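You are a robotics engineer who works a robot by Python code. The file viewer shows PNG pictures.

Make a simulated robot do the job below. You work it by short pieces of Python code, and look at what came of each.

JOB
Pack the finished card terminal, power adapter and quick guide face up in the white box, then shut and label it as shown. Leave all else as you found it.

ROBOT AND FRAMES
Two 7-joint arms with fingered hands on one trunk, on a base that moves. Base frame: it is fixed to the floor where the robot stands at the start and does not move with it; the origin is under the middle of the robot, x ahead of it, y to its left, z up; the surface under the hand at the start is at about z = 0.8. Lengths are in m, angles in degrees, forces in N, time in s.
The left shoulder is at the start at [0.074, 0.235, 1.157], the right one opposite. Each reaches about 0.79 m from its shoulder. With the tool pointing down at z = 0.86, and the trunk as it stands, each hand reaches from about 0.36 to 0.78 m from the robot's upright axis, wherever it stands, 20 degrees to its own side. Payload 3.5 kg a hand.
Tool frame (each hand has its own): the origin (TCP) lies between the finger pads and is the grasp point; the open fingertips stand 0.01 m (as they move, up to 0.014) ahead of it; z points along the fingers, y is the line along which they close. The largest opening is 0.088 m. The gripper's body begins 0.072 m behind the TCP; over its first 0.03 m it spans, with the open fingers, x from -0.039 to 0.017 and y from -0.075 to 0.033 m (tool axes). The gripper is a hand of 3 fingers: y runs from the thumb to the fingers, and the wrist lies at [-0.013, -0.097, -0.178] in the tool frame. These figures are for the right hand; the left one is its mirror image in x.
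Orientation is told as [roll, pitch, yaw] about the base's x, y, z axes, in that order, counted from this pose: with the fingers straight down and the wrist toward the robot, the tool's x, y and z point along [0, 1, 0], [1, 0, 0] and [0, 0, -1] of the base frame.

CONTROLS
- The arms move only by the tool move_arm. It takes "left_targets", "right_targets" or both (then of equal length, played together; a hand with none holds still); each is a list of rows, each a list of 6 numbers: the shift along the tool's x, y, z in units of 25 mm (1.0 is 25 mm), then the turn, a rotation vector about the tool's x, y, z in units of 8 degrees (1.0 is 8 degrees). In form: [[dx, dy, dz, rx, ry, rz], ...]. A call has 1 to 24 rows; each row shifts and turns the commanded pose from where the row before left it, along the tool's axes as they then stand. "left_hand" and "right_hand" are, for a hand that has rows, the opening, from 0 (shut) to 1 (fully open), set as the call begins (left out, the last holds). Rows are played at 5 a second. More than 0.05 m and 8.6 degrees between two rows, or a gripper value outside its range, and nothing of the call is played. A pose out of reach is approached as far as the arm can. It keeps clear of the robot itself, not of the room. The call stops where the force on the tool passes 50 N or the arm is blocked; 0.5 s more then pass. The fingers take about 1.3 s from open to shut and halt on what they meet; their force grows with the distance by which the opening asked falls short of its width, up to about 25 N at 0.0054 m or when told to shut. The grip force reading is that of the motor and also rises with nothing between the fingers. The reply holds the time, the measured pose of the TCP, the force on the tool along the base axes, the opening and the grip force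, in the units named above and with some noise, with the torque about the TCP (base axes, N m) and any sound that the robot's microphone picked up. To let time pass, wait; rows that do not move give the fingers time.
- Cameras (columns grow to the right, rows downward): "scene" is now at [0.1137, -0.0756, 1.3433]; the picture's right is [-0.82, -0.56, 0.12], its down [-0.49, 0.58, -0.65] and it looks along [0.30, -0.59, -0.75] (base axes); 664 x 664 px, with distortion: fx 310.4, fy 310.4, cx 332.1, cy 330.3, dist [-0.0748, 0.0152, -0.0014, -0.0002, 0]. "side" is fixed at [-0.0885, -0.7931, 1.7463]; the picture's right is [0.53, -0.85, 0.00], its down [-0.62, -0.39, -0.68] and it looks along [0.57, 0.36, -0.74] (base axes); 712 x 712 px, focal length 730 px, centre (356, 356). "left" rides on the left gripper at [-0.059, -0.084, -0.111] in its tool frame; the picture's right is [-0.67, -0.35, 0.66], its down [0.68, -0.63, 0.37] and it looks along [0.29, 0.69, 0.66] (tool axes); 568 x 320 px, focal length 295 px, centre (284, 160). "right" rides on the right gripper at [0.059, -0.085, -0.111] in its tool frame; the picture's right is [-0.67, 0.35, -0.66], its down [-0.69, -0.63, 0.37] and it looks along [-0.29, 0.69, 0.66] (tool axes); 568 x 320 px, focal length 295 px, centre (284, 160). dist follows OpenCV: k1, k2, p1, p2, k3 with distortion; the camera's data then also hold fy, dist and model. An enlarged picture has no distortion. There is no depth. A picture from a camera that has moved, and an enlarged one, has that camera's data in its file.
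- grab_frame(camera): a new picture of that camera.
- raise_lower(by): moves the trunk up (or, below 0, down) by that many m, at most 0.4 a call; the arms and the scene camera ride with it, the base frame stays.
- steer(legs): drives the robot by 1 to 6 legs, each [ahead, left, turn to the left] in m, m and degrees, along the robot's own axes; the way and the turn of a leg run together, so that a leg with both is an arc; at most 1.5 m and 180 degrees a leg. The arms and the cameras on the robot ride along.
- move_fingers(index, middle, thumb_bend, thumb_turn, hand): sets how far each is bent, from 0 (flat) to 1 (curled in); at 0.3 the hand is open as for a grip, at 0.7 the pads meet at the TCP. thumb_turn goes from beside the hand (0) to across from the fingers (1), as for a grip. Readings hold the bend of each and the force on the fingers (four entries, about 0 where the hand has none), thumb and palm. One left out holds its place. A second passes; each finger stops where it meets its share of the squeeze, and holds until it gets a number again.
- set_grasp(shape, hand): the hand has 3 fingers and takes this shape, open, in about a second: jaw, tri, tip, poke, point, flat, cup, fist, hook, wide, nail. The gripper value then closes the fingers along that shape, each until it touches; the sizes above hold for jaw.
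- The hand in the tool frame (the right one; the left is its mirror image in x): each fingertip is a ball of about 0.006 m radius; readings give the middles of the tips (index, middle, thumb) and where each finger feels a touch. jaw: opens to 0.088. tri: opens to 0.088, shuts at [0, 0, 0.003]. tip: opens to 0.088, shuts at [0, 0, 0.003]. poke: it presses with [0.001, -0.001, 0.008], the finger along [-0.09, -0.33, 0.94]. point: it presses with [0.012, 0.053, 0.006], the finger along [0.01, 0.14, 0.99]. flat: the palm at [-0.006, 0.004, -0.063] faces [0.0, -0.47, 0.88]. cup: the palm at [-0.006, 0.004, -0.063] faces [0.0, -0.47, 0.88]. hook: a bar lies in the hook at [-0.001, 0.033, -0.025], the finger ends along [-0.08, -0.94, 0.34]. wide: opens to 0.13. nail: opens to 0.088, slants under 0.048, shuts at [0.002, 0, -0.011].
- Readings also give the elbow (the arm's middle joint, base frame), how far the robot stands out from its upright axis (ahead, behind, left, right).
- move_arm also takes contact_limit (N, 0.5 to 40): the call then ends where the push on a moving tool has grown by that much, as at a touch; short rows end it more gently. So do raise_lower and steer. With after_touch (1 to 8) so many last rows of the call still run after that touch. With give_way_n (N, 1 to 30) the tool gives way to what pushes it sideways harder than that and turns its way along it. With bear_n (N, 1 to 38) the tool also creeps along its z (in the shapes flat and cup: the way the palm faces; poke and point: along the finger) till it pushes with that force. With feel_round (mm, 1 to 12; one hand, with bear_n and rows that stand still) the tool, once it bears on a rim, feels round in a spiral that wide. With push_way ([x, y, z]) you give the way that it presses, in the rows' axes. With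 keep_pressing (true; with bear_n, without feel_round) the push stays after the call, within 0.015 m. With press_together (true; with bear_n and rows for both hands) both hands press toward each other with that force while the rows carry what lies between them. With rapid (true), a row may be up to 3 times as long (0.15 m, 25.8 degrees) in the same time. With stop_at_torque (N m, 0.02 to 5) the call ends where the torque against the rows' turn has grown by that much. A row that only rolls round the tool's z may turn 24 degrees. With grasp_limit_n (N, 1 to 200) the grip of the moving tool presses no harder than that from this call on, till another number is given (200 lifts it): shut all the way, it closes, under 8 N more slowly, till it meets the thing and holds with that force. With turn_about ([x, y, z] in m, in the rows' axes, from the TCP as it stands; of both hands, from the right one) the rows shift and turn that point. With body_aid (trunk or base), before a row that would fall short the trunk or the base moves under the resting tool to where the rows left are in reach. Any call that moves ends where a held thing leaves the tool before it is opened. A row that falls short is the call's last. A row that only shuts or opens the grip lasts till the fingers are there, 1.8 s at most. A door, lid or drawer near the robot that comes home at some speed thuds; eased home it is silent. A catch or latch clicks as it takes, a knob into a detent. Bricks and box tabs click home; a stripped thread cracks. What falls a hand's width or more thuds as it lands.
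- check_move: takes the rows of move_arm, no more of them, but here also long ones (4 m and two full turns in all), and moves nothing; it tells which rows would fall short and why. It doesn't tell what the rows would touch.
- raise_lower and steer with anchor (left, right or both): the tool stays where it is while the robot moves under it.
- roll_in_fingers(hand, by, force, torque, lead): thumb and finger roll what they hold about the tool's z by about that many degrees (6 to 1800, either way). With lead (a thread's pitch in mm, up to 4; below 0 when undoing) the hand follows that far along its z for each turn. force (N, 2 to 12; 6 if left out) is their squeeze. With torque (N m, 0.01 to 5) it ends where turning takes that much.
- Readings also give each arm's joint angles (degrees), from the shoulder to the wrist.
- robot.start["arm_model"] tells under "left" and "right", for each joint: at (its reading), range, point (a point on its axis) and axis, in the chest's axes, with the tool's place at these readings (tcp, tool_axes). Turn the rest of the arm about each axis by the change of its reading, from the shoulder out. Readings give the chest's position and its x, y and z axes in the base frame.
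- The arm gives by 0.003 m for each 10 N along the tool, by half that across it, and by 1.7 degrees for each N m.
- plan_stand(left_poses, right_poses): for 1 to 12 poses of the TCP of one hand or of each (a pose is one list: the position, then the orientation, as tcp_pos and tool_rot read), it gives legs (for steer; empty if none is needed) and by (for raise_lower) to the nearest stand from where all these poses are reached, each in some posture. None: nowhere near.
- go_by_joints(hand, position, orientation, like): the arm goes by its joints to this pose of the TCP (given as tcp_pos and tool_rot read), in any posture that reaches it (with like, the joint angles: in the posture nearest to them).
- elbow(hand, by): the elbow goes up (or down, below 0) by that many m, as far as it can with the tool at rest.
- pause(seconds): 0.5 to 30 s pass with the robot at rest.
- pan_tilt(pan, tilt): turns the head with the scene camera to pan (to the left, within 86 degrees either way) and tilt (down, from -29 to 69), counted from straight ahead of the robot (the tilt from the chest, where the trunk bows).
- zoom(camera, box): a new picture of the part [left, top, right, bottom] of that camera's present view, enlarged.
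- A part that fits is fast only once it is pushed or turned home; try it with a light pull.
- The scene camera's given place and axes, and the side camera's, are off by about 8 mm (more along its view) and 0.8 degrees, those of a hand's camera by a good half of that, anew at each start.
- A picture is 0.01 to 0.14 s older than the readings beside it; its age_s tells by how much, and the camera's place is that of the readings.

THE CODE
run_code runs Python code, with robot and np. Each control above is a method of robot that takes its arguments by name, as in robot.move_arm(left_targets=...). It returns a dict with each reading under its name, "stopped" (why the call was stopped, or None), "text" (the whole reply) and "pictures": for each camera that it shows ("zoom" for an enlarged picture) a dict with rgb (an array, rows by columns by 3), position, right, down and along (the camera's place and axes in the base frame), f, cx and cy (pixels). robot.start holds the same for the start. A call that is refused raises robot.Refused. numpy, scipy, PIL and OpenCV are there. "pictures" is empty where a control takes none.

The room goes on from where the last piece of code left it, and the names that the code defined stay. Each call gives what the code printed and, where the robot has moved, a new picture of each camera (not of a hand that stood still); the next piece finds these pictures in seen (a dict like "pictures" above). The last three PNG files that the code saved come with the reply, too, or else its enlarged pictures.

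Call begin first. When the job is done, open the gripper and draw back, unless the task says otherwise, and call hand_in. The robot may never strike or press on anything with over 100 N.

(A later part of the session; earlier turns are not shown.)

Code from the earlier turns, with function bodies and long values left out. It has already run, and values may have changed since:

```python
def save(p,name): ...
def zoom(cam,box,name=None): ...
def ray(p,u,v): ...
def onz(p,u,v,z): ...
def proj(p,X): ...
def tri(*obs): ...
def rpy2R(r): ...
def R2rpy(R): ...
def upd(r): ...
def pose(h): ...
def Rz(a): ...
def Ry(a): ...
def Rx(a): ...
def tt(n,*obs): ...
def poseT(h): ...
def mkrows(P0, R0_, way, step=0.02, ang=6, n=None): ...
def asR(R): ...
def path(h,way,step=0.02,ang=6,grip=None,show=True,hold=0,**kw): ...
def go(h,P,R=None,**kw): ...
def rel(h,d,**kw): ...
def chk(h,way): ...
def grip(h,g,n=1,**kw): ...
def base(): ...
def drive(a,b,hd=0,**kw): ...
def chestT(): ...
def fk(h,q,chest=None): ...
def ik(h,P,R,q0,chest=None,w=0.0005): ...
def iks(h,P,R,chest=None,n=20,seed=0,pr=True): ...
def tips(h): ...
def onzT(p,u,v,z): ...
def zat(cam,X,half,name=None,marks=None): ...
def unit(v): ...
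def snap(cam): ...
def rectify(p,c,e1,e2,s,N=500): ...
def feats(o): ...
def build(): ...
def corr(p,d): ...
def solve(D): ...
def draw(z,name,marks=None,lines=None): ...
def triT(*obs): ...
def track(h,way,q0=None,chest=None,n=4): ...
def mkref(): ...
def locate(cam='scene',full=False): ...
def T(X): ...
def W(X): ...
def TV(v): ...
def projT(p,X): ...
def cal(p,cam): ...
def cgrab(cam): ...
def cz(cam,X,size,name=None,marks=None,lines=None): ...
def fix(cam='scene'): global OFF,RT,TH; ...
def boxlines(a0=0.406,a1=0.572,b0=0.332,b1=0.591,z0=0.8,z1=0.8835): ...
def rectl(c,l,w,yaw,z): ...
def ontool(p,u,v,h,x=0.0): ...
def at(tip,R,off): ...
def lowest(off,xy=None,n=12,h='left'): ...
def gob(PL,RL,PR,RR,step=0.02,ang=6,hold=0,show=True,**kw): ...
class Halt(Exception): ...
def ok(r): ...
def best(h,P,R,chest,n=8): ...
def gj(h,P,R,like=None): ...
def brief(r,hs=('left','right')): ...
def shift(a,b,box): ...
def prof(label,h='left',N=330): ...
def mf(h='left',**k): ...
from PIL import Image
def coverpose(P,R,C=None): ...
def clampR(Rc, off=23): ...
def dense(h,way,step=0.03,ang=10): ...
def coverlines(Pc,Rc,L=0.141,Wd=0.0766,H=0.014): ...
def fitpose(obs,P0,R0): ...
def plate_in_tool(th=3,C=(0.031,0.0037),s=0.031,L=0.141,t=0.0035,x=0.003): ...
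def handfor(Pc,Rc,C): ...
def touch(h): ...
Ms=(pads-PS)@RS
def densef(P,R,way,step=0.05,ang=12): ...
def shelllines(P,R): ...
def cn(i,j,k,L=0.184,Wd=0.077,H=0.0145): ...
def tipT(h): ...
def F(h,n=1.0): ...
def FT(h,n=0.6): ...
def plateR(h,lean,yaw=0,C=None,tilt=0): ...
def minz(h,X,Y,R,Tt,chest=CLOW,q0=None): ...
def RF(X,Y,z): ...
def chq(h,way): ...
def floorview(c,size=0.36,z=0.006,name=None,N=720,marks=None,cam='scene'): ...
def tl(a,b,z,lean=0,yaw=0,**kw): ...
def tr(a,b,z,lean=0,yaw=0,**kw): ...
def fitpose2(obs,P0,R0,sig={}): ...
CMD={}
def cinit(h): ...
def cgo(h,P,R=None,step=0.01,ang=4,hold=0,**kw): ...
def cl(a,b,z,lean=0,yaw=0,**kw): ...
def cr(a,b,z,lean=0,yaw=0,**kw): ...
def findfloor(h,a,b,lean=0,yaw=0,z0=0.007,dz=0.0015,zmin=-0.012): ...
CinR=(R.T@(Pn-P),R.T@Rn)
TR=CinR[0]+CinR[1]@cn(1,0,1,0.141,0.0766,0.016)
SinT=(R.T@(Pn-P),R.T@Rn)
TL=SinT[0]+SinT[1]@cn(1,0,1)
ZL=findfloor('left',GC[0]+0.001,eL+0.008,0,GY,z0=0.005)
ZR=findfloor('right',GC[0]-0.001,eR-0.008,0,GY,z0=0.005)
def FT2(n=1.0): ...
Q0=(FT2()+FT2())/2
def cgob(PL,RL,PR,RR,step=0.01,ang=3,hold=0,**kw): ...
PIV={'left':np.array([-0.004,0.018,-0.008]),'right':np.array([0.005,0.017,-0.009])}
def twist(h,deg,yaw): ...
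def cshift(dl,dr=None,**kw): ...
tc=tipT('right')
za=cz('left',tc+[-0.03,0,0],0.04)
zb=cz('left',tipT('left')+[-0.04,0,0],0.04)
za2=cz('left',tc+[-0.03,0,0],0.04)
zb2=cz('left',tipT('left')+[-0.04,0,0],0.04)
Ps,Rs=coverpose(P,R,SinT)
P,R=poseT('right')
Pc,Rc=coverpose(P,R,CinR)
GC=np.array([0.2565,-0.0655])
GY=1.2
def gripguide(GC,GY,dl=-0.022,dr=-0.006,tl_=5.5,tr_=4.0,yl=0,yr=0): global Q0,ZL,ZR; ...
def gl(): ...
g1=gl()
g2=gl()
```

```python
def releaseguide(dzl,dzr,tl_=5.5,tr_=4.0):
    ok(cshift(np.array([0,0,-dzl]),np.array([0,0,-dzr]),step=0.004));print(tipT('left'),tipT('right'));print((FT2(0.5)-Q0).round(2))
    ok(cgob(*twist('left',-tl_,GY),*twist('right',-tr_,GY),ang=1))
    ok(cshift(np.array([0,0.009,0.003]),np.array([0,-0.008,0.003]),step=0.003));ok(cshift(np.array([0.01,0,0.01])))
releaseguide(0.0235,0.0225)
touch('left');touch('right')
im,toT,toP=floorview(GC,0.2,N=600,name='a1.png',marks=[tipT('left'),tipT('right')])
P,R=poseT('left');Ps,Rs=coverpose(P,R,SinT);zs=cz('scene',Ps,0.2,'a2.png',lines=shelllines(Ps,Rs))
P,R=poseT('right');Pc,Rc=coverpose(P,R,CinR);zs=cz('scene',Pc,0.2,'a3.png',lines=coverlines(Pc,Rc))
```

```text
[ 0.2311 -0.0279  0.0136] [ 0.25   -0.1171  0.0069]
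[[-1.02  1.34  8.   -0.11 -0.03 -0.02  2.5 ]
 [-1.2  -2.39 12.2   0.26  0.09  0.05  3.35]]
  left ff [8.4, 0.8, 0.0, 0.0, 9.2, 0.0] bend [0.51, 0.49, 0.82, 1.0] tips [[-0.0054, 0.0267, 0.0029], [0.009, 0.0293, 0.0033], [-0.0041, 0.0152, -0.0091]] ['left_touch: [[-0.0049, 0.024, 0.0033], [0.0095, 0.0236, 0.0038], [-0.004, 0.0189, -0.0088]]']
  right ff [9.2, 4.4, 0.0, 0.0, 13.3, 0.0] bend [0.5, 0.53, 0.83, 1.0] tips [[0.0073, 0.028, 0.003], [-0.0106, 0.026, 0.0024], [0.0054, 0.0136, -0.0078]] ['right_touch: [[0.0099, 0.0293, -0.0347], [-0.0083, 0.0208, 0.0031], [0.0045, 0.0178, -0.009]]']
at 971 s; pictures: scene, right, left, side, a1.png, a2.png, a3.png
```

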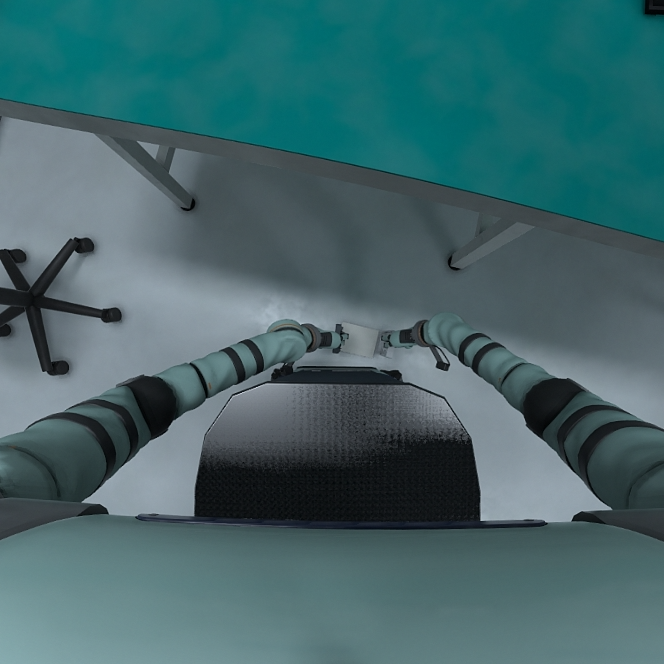

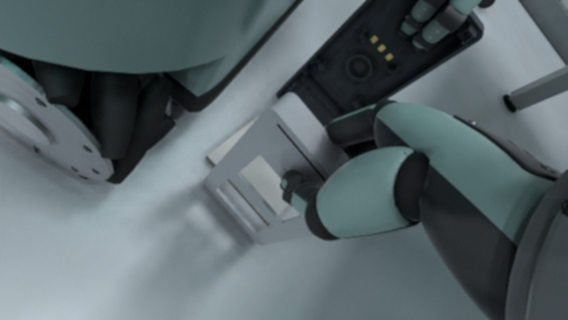

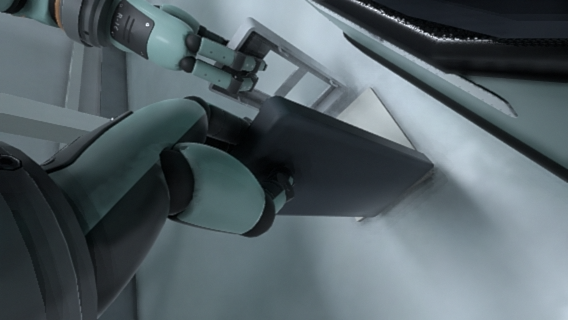

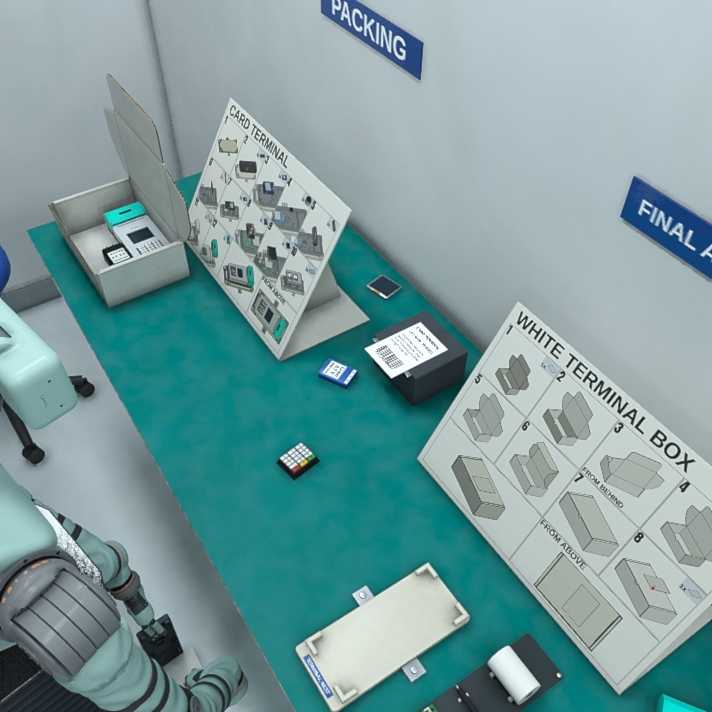

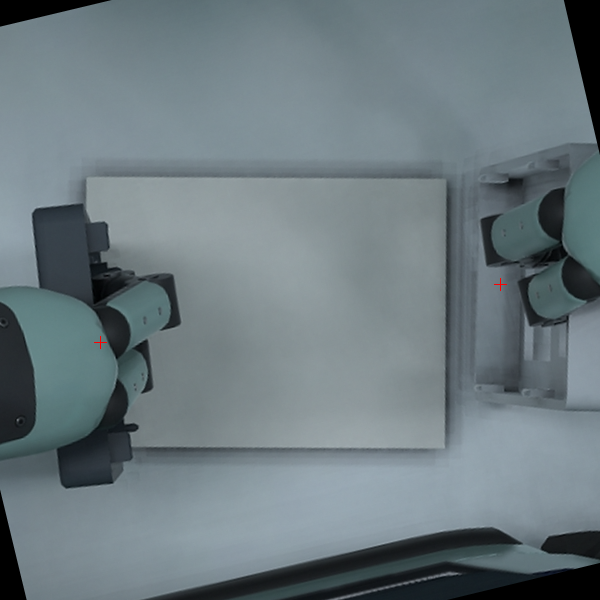

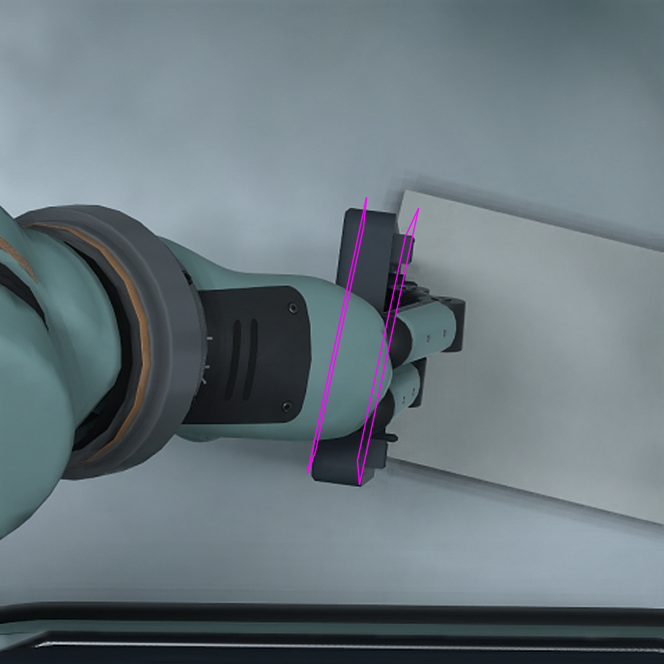

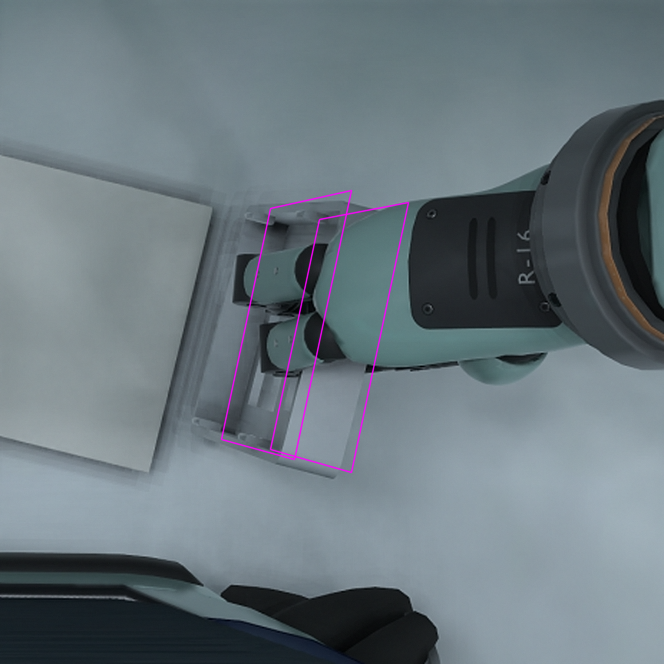

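```python
def adjust(h,yaw=0,lean=0,tilt=0):
    global SinT,CinR,TL,TR
    P,R=poseT(h);C=SinT if h=='left' else CinR;Pp,Rp=coverpose(P,R,C);pv=P+R@PIV[h]
    Q=Rz(yaw)@Ry(-tilt)@Rx(lean if h=='left' else -lean);Pn=pv+Q@(Pp-pv);Rn=Q@Rp;C=(R.T@(Pn-P),R.T@Rn)
    if h=='left': SinT=C;TL=C[0]+C[1]@cn(1,0,1)
    else: CinR=C;TR=C[0]+C[1]@cn(1,0,1,0.141,0.0766,0.016)
adjust('left',4.7,-3);adjust('right',-2.2,-2.3)
GC=np.array([0.2533,-0.0573]);GY=-0.3
ax=Rz(GY)[:2,0];ay=Rz(GY)[:2,1];dl=dr=-0.017;yl=-6;yr=6
pL=lambda o:GC+ax*dl+ay*(0.0638+o);pR=lambda o:GC+ax*dr-ay*(0.0638+o)
cl(*pL(0.009),0.02,0,GY+yl);cr(*pR(0.009),0.018,0,GY+yr)
print(chq('right',[(at(np.r_[pR(0),0.0],plateR('right',-4,GY+yr,CinR),TR),plateR('right',-4,GY+yr,CinR))]))
im,toT,toP=floorview(GC,0.2,N=600,name='a1.png',marks=[tipT('left'),tipT('right')])
P,R=poseT('left');Ps,Rs=coverpose(P,R,SinT);zs=cz('scene',Ps,0.2,'a2.png',lines=shelllines(Ps,Rs))
P,R=poseT('right');Pc,Rc=coverpose(P,R,CinR);zs=cz('scene',Pc,0.2,'a3.png',lines=coverlines(Pc,Rc))
```

```text
every row is in reach
at 973 s; pictures: scene, right, left, side, a1.png, a2.png, a3.png
```

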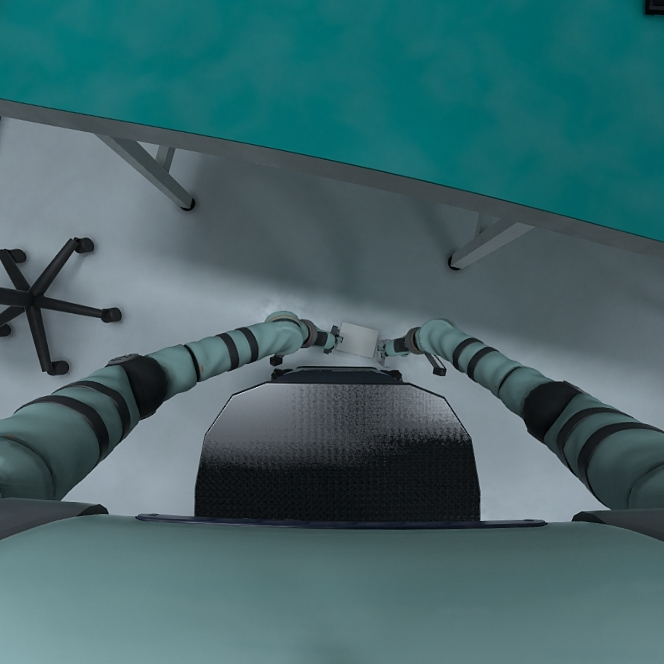

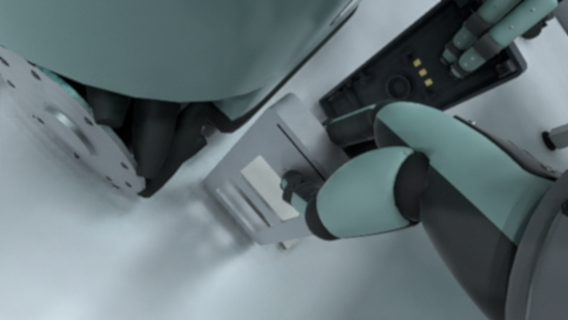

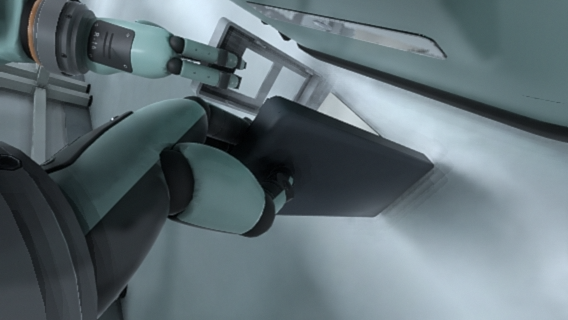

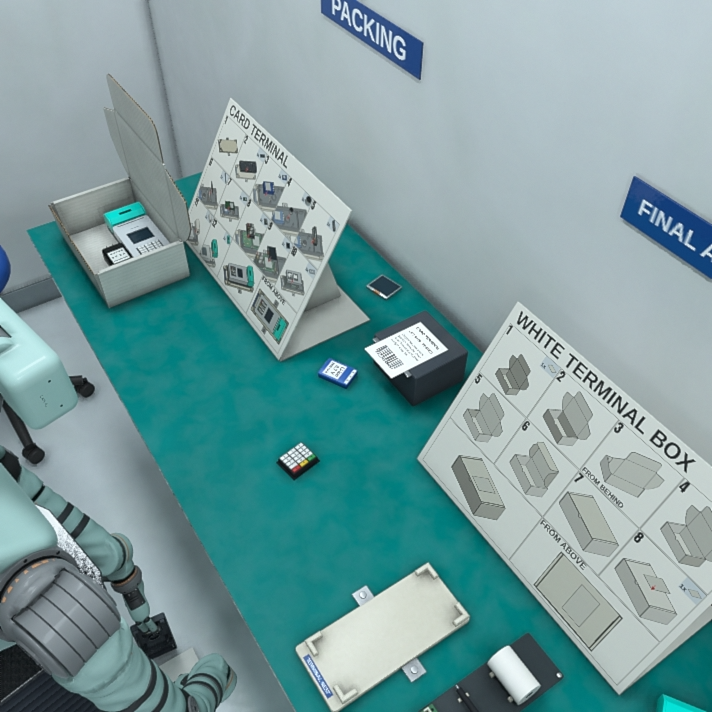

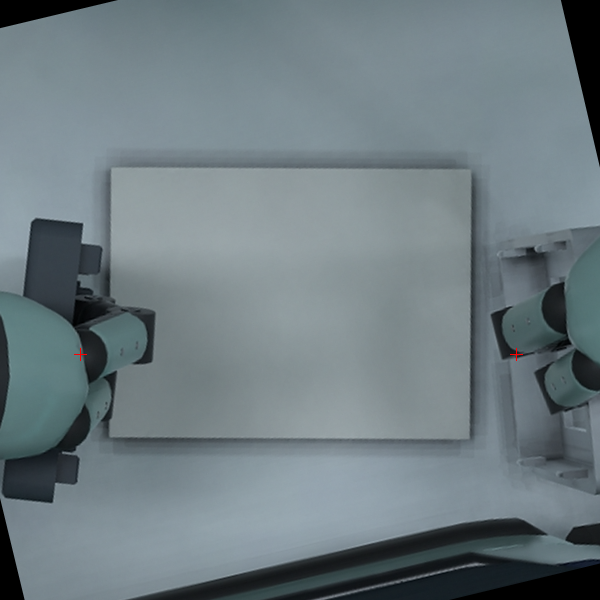

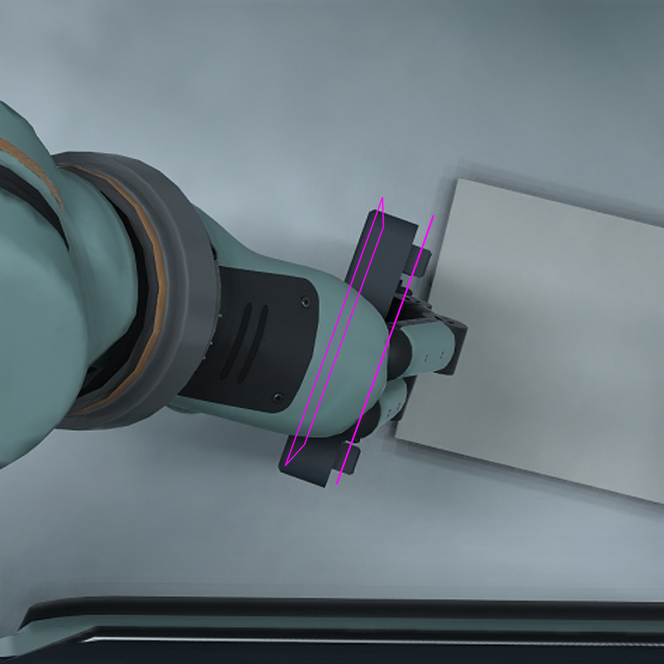

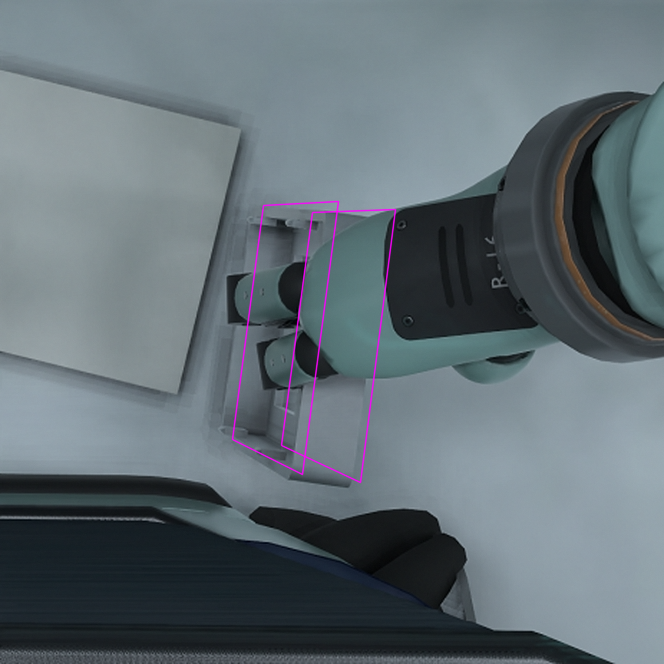

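```python
ln=-1.5
ZL=findfloor('left',*pL(0.008),ln,GY+yl,z0=0.0065);cl(*pL(0.008),ZL+0.003,ln,GY+yl)
ZR=findfloor('right',*pR(0.008),0,GY+yr,z0=0.0045,zmin=-0.006);cr(*pR(0.008),ZR+0.003,0,GY+yr)
Q0=(FT2()+FT2())/2;print(ZL,ZR)
cl(*pL(-0.003),ZL+0.002,ln,GY+yl,step=0.002);cr(*pR(-0.002),ZR+0.002,0,GY+yr,step=0.002)
ok(cshift(np.array([0,0,-0.001]),np.array([0,0,-0.0015])));print(tipT('left'),tipT('right'));print((FT2(0.6)-Q0).round(2))
TW=[0,0]
for k in range(4):
    ok(cgob(*twist('left',2.4,GY),*twist('right',1.6,GY),ang=1));TW[0]+=2.4;TW[1]+=1.6
    q=FT2(0.6)-Q0;print(tipT('left'),tipT('right'));print(q.round(2))
    up=[0.001 if q[i,2]>2.5 else 0 for i in (0,1)]
    if any(up): ok(cshift(np.array([0,0,up[0]]),np.array([0,0,up[1]])))
    if k>=1 and -q[1,3]>0.17: break
touch('left');touch('right')
im,toT,toP=floorview(GC,0.2,N=600,name='a1.png')
```

```text
0.0065 [0.2364 0.0139 0.0069] [-0.46  0.5   0.45] 9.1
0.005 [0.2354 0.0149 0.0046] [-0.92 -0.16  1.35] 9.3
0.0035 [0.2361 0.0132 0.0049] [-0.28  0.36  5.75] 10.7
0.0045 [ 0.2355 -0.1293  0.0033] [-0.57  0.51  0.4 ] 13.2
0.003 [ 0.2362 -0.1292  0.0003] [0.64 0.75 0.9 ] 13.2
0.0015 [ 0.237  -0.1301 -0.0002] [1.75 0.27 4.5 ] 14.0
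0.005416666666666664 0.0029999999999999988
[0.2359 0.0038 0.0065] [ 0.2356 -0.1198  0.0005]
[[-0.03 -0.4  -0.6   0.03 -0.01  0.01  0.1 ]
 [ 1.14  0.87  1.4  -0.06  0.04 -0.03  0.05]]
[ 0.236  -0.0022  0.0063] [ 0.2361 -0.1173  0.0007]
[[-0.01  2.37 -0.2   0.15 -0.01 -0.01  1.4 ]
 [ 0.53 -0.19  1.1  -0.07 -0.   -0.01  0.75]]
[ 0.236  -0.0092  0.0084] [ 0.2369 -0.1139  0.0021]
[[-0.35  1.22 -0.2   0.17 -0.02  0.01  2.5 ]
 [ 0.64 -1.13  0.3  -0.15  0.01 -0.02  0.95]]
[ 0.2358 -0.0169  0.0104] [ 0.2356 -0.1109  0.0033]
[[-0.83  1.76  1.2   0.24 -0.03  0.04  3.1 ]
 [ 0.68 -1.45  0.6  -0.16  0.03 -0.02  1.55]]
[ 0.235  -0.0207  0.0126] [ 0.2348 -0.1063  0.0047]
[[ 0.02  1.83 -0.3   0.25 -0.02  0.03  3.5 ]
 [ 0.64 -1.36  0.1  -0.21  0.02 -0.03  2.15]]
  left ff [10.8, 0.3, 0.0, 0.1, 13.1, 0.0] bend [0.54, 0.5, 0.8, 1.0] tips [[-0.0055, 0.0258, 0.0023], [0.0088, 0.028, 0.0036], [-0.0036, 0.0129, -0.0083]] ['left_touch: [[-0.0077, 0.0302, -0.0317], -, [-0.0043, 0.0173, -0.008]]']
  right ff [11.0, 2.4, 0.0, 0.1, 15.6, 0.0] bend [0.51, 0.56, 0.82, 1.0] tips [[0.0055, 0.0268, 0.0029], [-0.0101, 0.0235, 0.0017], [0.0044, 0.0134, -0.007]] ['right_touch: [[0.0088, 0.031, -0.0319], [-0.0093, 0.018, 0.0031], [0.0038, 0.016, -0.0085]]']
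at 998 s; pictures: scene, right, left, side, a1.png
```

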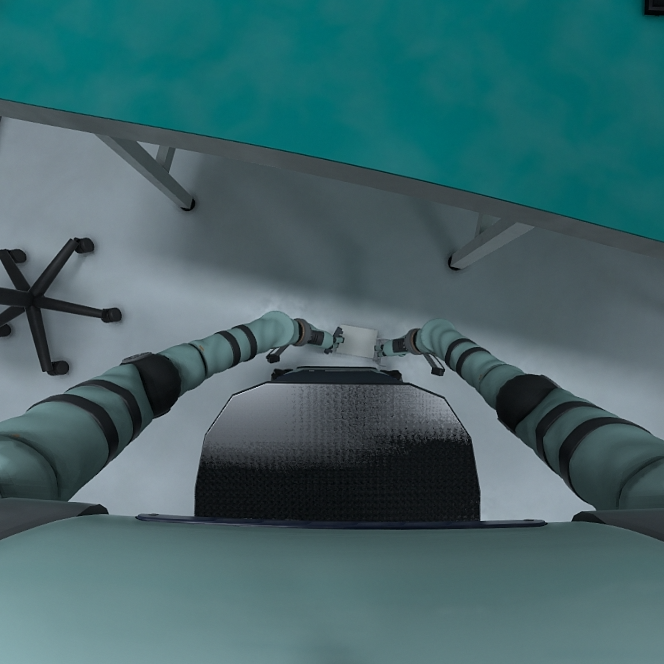

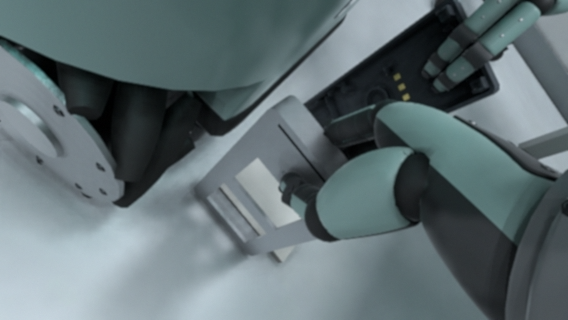

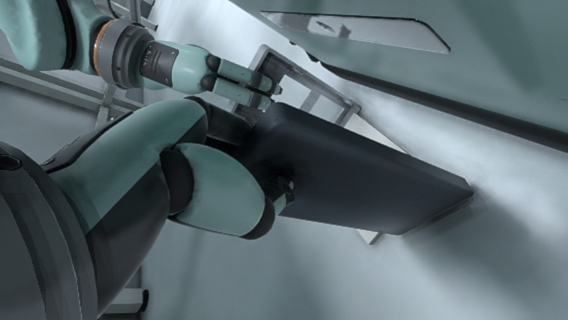

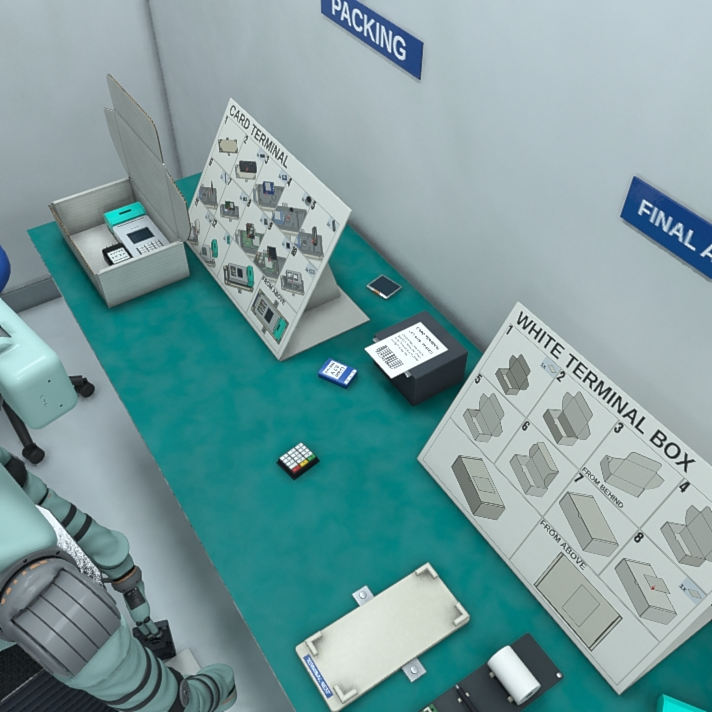

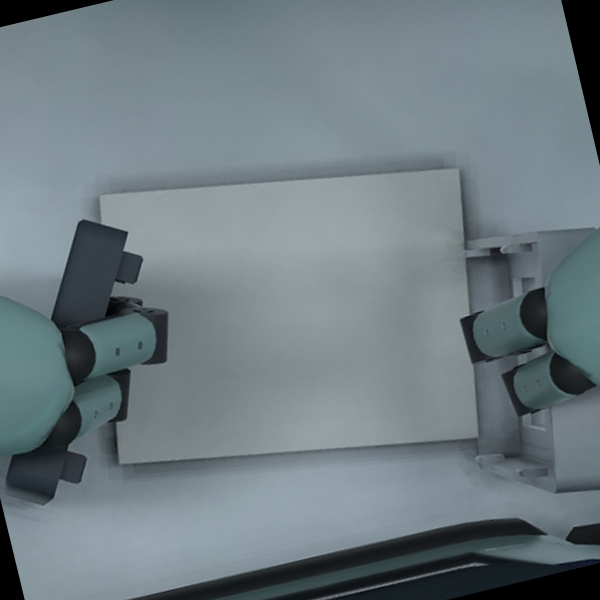

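```python
ok(cshift(np.array([0.005,0,0.03]),step=0.004));print(tipT('left'),tipT('right'));q=FT2(0.5)-Q0;print(q.round(2))
i1=floorview(GC,0.2,N=500)[0];l1=cgrab('left')['rgb'];r1=cgrab('right')['rgb']
if -q[1,3]>0.1:
    ok(cshift(np.array([0.025,0,0.07]),step=0.007));print(tipT('left'),tipT('right'));q=FT2(0.5)-Q0;print(q.round(2))
i2=floorview(GC,0.2,N=500)[0];l2=cgrab('left')['rgb'];r2=cgrab('right')['rgb']
Image.fromarray(np.hstack([i1,i2])).save('a1.png');Image.fromarray(np.vstack([np.hstack([l1,r1]),np.hstack([l2,r2])])).save('a2.png');touch('left');touch('right')
```

```text
[ 0.2393 -0.0206  0.042 ] [ 0.2421 -0.106   0.0341]
[[ 0.51 -0.15 -0.1   0.01  0.   -0.03 -0.8 ]
 [ 0.29  1.02  0.2  -0.01 -0.02 -0.   -1.35]]
  left ff [8.4, 0.3, 0.0, 0.1, 8.8, 0.0] bend [0.53, 0.51, 0.81, 1.0] tips [[-0.0046, 0.0247, 0.0033], [0.009, 0.0279, 0.0029], [-0.0049, 0.0128, -0.0075]] ['left_touch: [[-0.0044, 0.0225, 0.0025], [0.0087, 0.0218, 0.0034], [-0.0049, 0.0169, -0.0082]]']
  right ff [7.7, 4.3, 0.0, 0.0, 12.1, 0.1] bend [0.51, 0.55, 0.82, 1.0] tips [[0.0055, 0.0268, 0.0029], [-0.0099, 0.0242, 0.002], [0.0044, 0.0134, -0.007]] ['right_touch: [[0.0095, 0.0305, -0.033], [-0.0092, 0.0196, 0.0035], [0.0045, 0.0168, -0.0078]]']
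at 1002 s; pictures: scene, right, left, side, a1.png, a2.png
```

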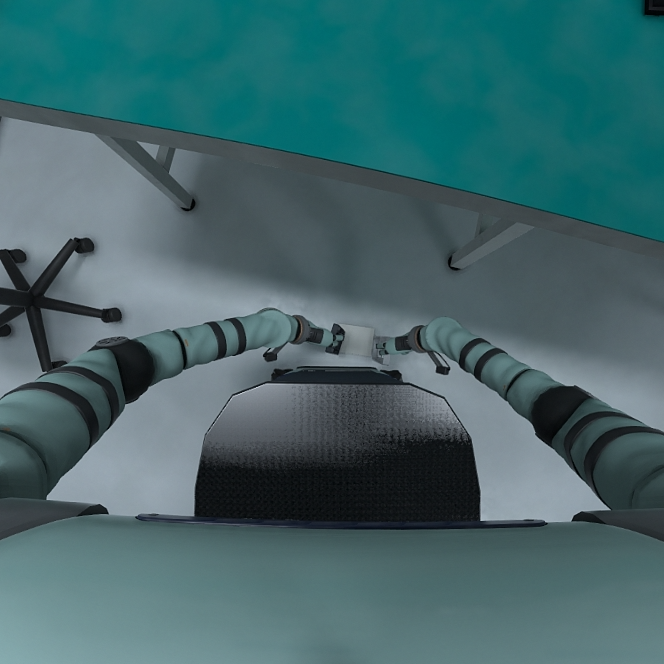

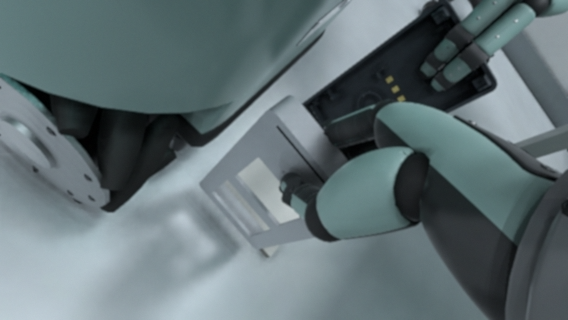

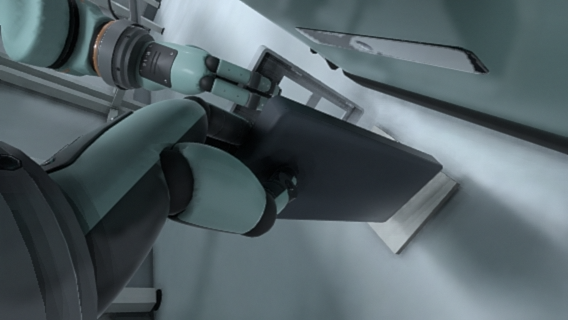

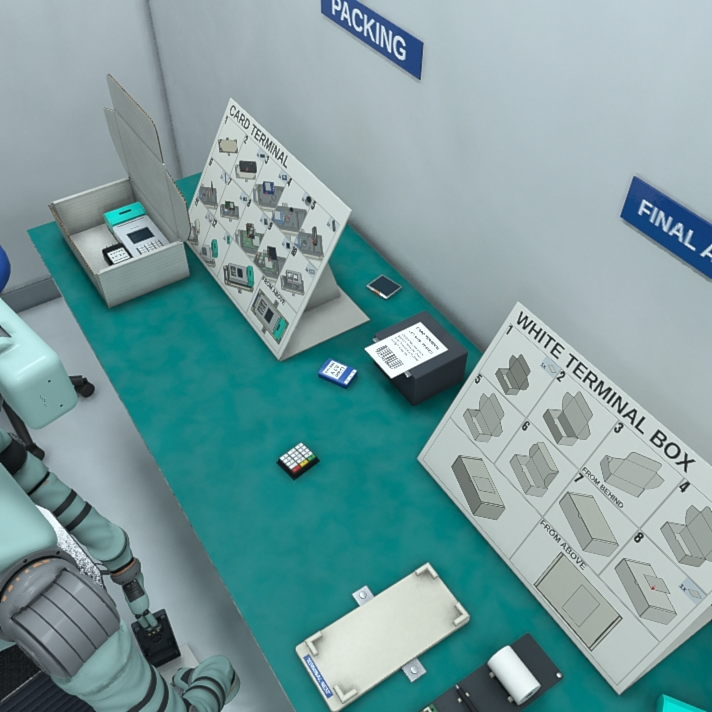

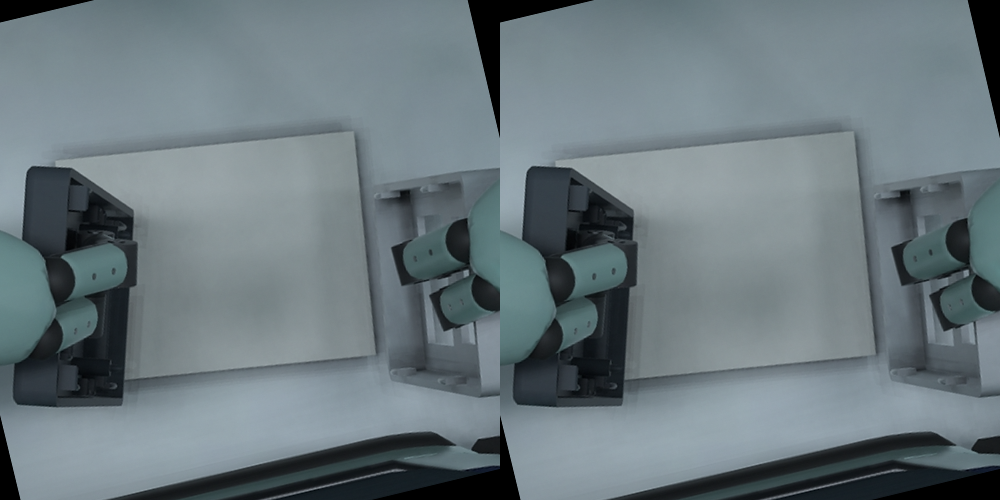

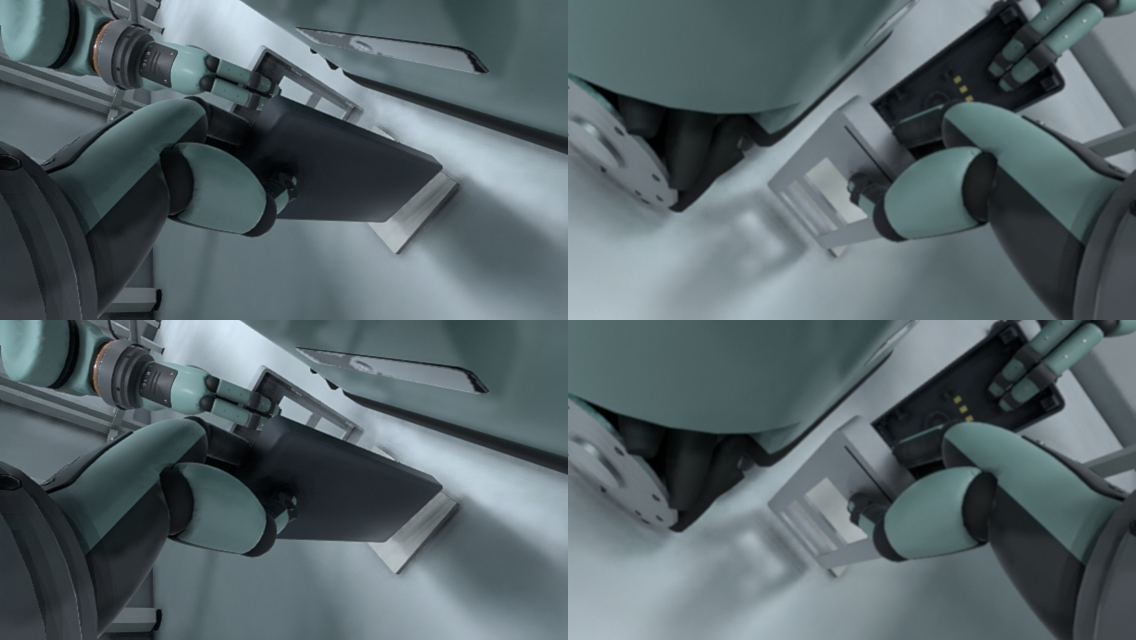

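```python
ok(cgob(*twist('left',-TW[0],GY),*twist('right',-TW[1],GY),ang=2))
cr(0.25,-0.14,0.03,0,0);cl(0.27,0.06,0.02,0,0)
P,R=poseT('left');Ps,Rs=coverpose(P,R,SinT);zs=cz('scene',Ps,0.2,'a1.png',lines=shelllines(Ps,Rs))
ZL=findfloor('left',0.27,0.06,0,0,z0=0.008)
Q0L=None
def rotb(h,deg):
    P,R=CMD[h];pv=P+R@PIV[h];R2=Ry(deg)@R;return pv-R2@PIV[h],R2
def press(h,lo=3.0,hi=5.5,f0=-0.4):
    for i in range(6):
        f,tq,ff=FT(h,0.5);fz=f[2]-f0
        if fz<lo: ok(cgo(h,CMD[h][0]+[0,0,-0.0008]))
        elif fz>hi: ok(cgo(h,CMD[h][0]+[0,0,0.0007]))
        else: break
    return f.round(1),tq.round(2),ff
print(press('left'))
for k in range(2):
    ok(cgo('left',*rotb('left',3),ang=1));print(FT('left',0.5),press('left'));touch('left')
print(R2rpy(poseT('left')[1]))
P,R=poseT('left');zs=cz('scene',Ps,0.2,'a2.png',lines=shelllines(*coverpose(P,R,SinT)))
```

```text
0.008 [0.27   0.0603 0.0083] [ 0.46 -0.61 -0.45] 8.7
0.0065 [0.2695 0.0603 0.007 ] [-0.68  0.62  0.15] 8.7
0.005 [0.2696 0.0597 0.0064] [-0.69  0.17  3.45] 9.5
(array([-1.6,  0. ,  3.3]), array([-0.02,  0.02, -0.02]), [9.0, 0.5, 0.0, 0.0, 9.5, 0.1])
(array([-0.4312,  0.6812,  4.3   ]), array([-0.1118,  0.0026, -0.02  ]), [9.1, 0.4, 0.0, 0.0, 9.7, 0.0]) (array([-0.8,  0.3,  4.2]), array([-0.09,  0.  , -0.04]), [8.9, 0.5, 0.0, 0.1, 9.8, 0.1])
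  left ff [8.9, 0.5, 0.0, 0.1, 9.8, 0.1] bend [0.53, 0.51, 0.82, 1.0] tips [[-0.0046, 0.0247, 0.0033], [0.009, 0.0279, 0.0029], [-0.0045, 0.0139, -0.0079]] ['left_touch: [[-0.0052, 0.0213, 0.0034], [0.0094, 0.0216, 0.0023], [-0.0055, 0.0182, -0.0081]]']
(array([-0.3992,  0.1437,  4.5   ]), array([-0.0591, -0.0389, -0.04  ]), [9.3, 0.2, 0.0, 0.0, 9.7, 0.1]) (array([ 0.1, -0. ,  3.6]), array([-0.11, -0.04,  0.  ]), [9.3, 0.2, 0.0, 0.0, 9.7, 0.0])
  left ff [9.3, 0.2, 0.0, 0.0, 9.7, 0.0] bend [0.53, 0.51, 0.82, 1.0] tips [[-0.0047, 0.0258, 0.0027], [0.009, 0.0279, 0.0029], [-0.0062, 0.0139, -0.0082]] ['left_touch: [[-0.006, 0.022, 0.0029], -, [-0.0044, 0.0185, -0.009]]']
[  3.9      9.1    -86.8924]
at 1016 s; pictures: scene, right, left, side, a1.png, a2.png
```

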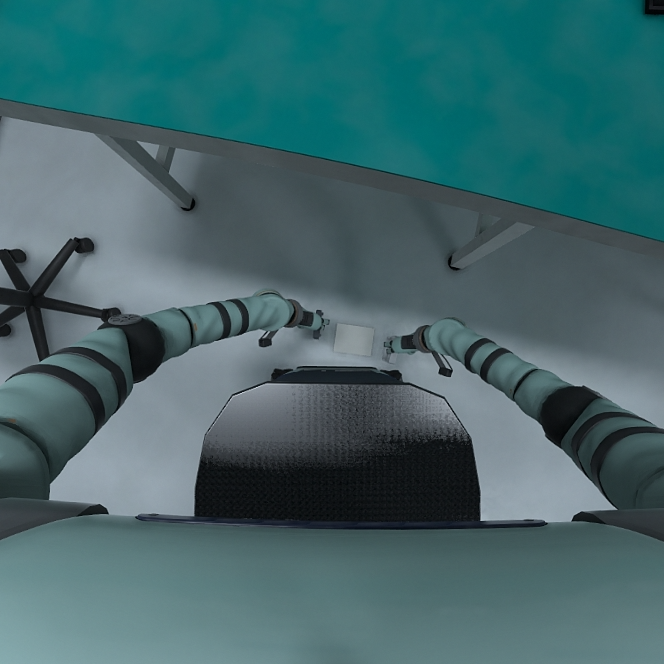

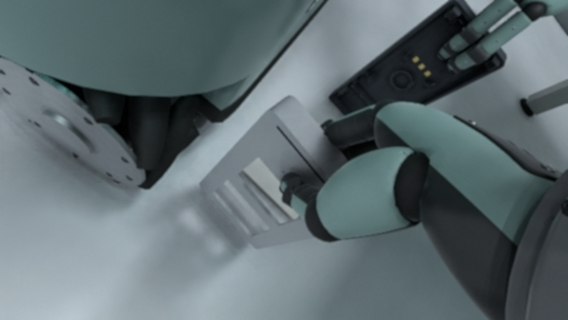

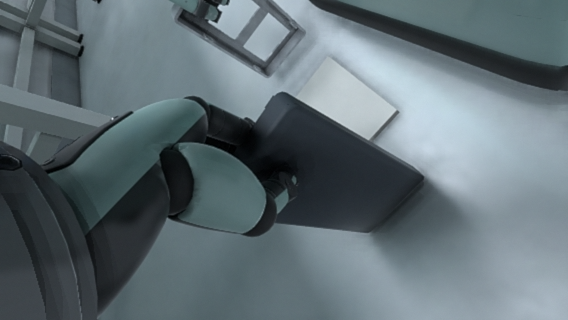

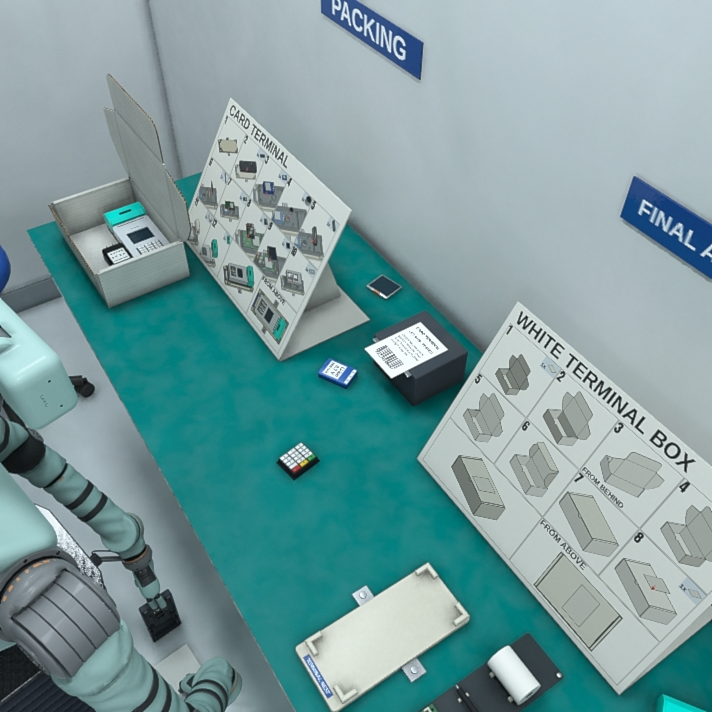

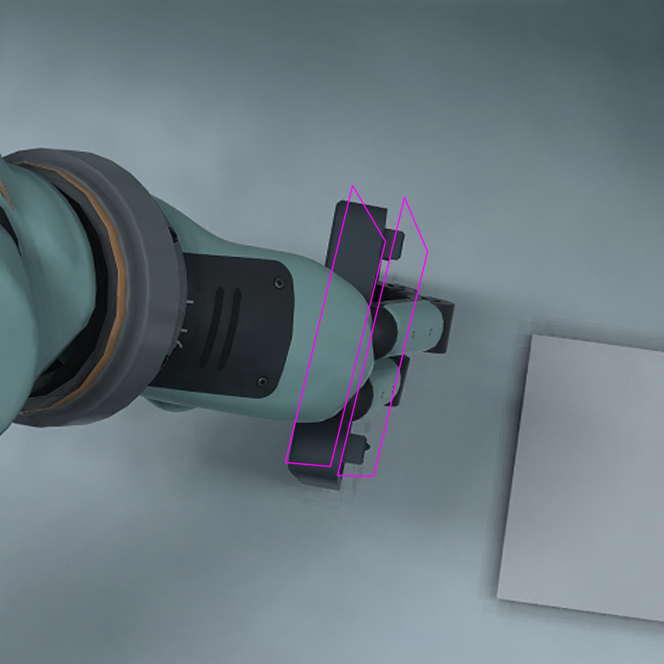

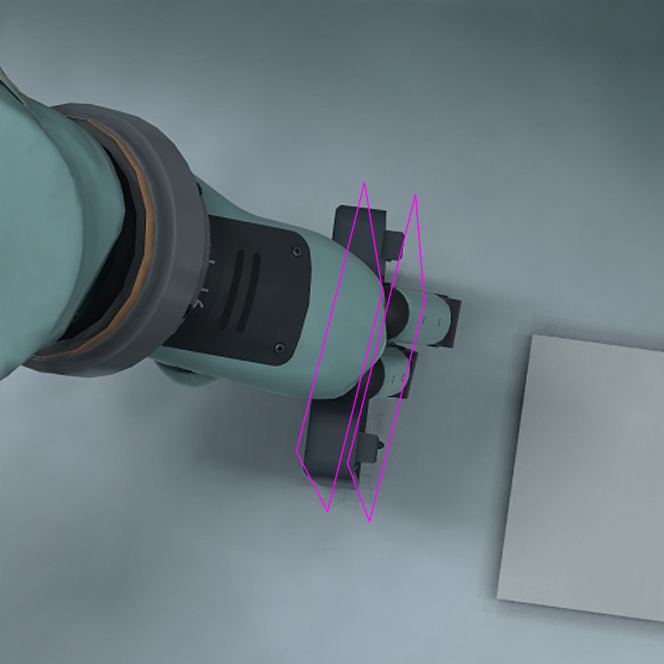

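```python
for k in range(3):
    ok(cgo('left',*rotb('left',2.7),ang=1));print(press('left'));touch('left')
ok(cgo('left',CMD['left'][0]+[0,0,0.015],step=0.005));touch('left')
P,R=poseT('left');print(R2rpy(R))
# first guess: plate vertical as before, lifted
Pg_=Ps+[0,0,0.001];SinT=(R.T@(Pg_-P),R.T@Rs)
Ps,Rs=coverpose(P,R,SinT)
zs=cz('scene',Ps,0.2,'a1.png',lines=shelllines(Ps,Rs));zr=cz('right',Ps,0.17,'a2.png',lines=shelllines(Ps,Rs),marks=[Ps+Rs@m for m in Ms]);zd=cz('side',Ps,0.2,'a3.png',lines=shelllines(Ps,Rs),marks=[Ps+Rs@m for m in Ms])
```

```text
(array([-0.2,  0.5,  3.7]), array([-0.07, -0.08, -0.03]), [9.2, 0.2, 0.1, 0.0, 9.7, 0.1])
  left ff [9.2, 0.2, 0.1, 0.0, 9.7, 0.1] bend [0.53, 0.51, 0.82, 1.0] tips [[-0.0047, 0.0258, 0.0027], [0.009, 0.0279, 0.0029], [-0.0062, 0.0139, -0.0082]] ['left_touch: [[-0.0044, 0.022, 0.0029], -, [-0.0067, 0.0187, -0.0088]]']
(array([0.2, 0.8, 2.8]), array([-0.07, -0.07,  0.01]), [9.2, 0.1, 0.1, 0.0, 9.3, 0.0])
  left ff [9.2, 0.1, 0.1, 0.0, 9.3, 0.0] bend [0.52, 0.51, 0.82, 1.0] tips [[-0.0047, 0.0258, 0.0027], [0.009, 0.0279, 0.0029], [-0.0062, 0.0139, -0.0082]] ['left_touch: [[-0.0052, 0.0217, 0.0028], -, [-0.0064, 0.0182, -0.0092]]']
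(array([-1.2, -0.1,  5.1]), array([-0.12, -0.06, -0.03]), [9.7, 0.2, 0.0, 0.0, 10.1, 0.0])
  left ff [9.7, 0.2, 0.0, 0.0, 10.1, 0.0] bend [0.52, 0.51, 0.82, 1.0] tips [[-0.0047, 0.0258, 0.0027], [0.009, 0.0279, 0.0029], [-0.0062, 0.0139, -0.0082]] ['left_touch: [[-0.0054, 0.0224, 0.0031], -, [-0.0061, 0.0181, -0.0086]]']
  left ff [8.7, 0.5, 0.0, 0.1, 9.2, 0.0] bend [0.52, 0.51, 0.82, 1.0] tips [[-0.0047, 0.0258, 0.0027], [0.009, 0.0279, 0.0029], [-0.0062, 0.0139, -0.0082]] ['left_touch: [[-0.0052, 0.0224, 0.0034], [0.0079, 0.0219, 0.0023], [-0.0062, 0.0182, -0.0099]]']
[ -4.6      9.6    -88.2924]
at 1023 s; pictures: scene, left, side, a1.png, a2.png, a3.png
```

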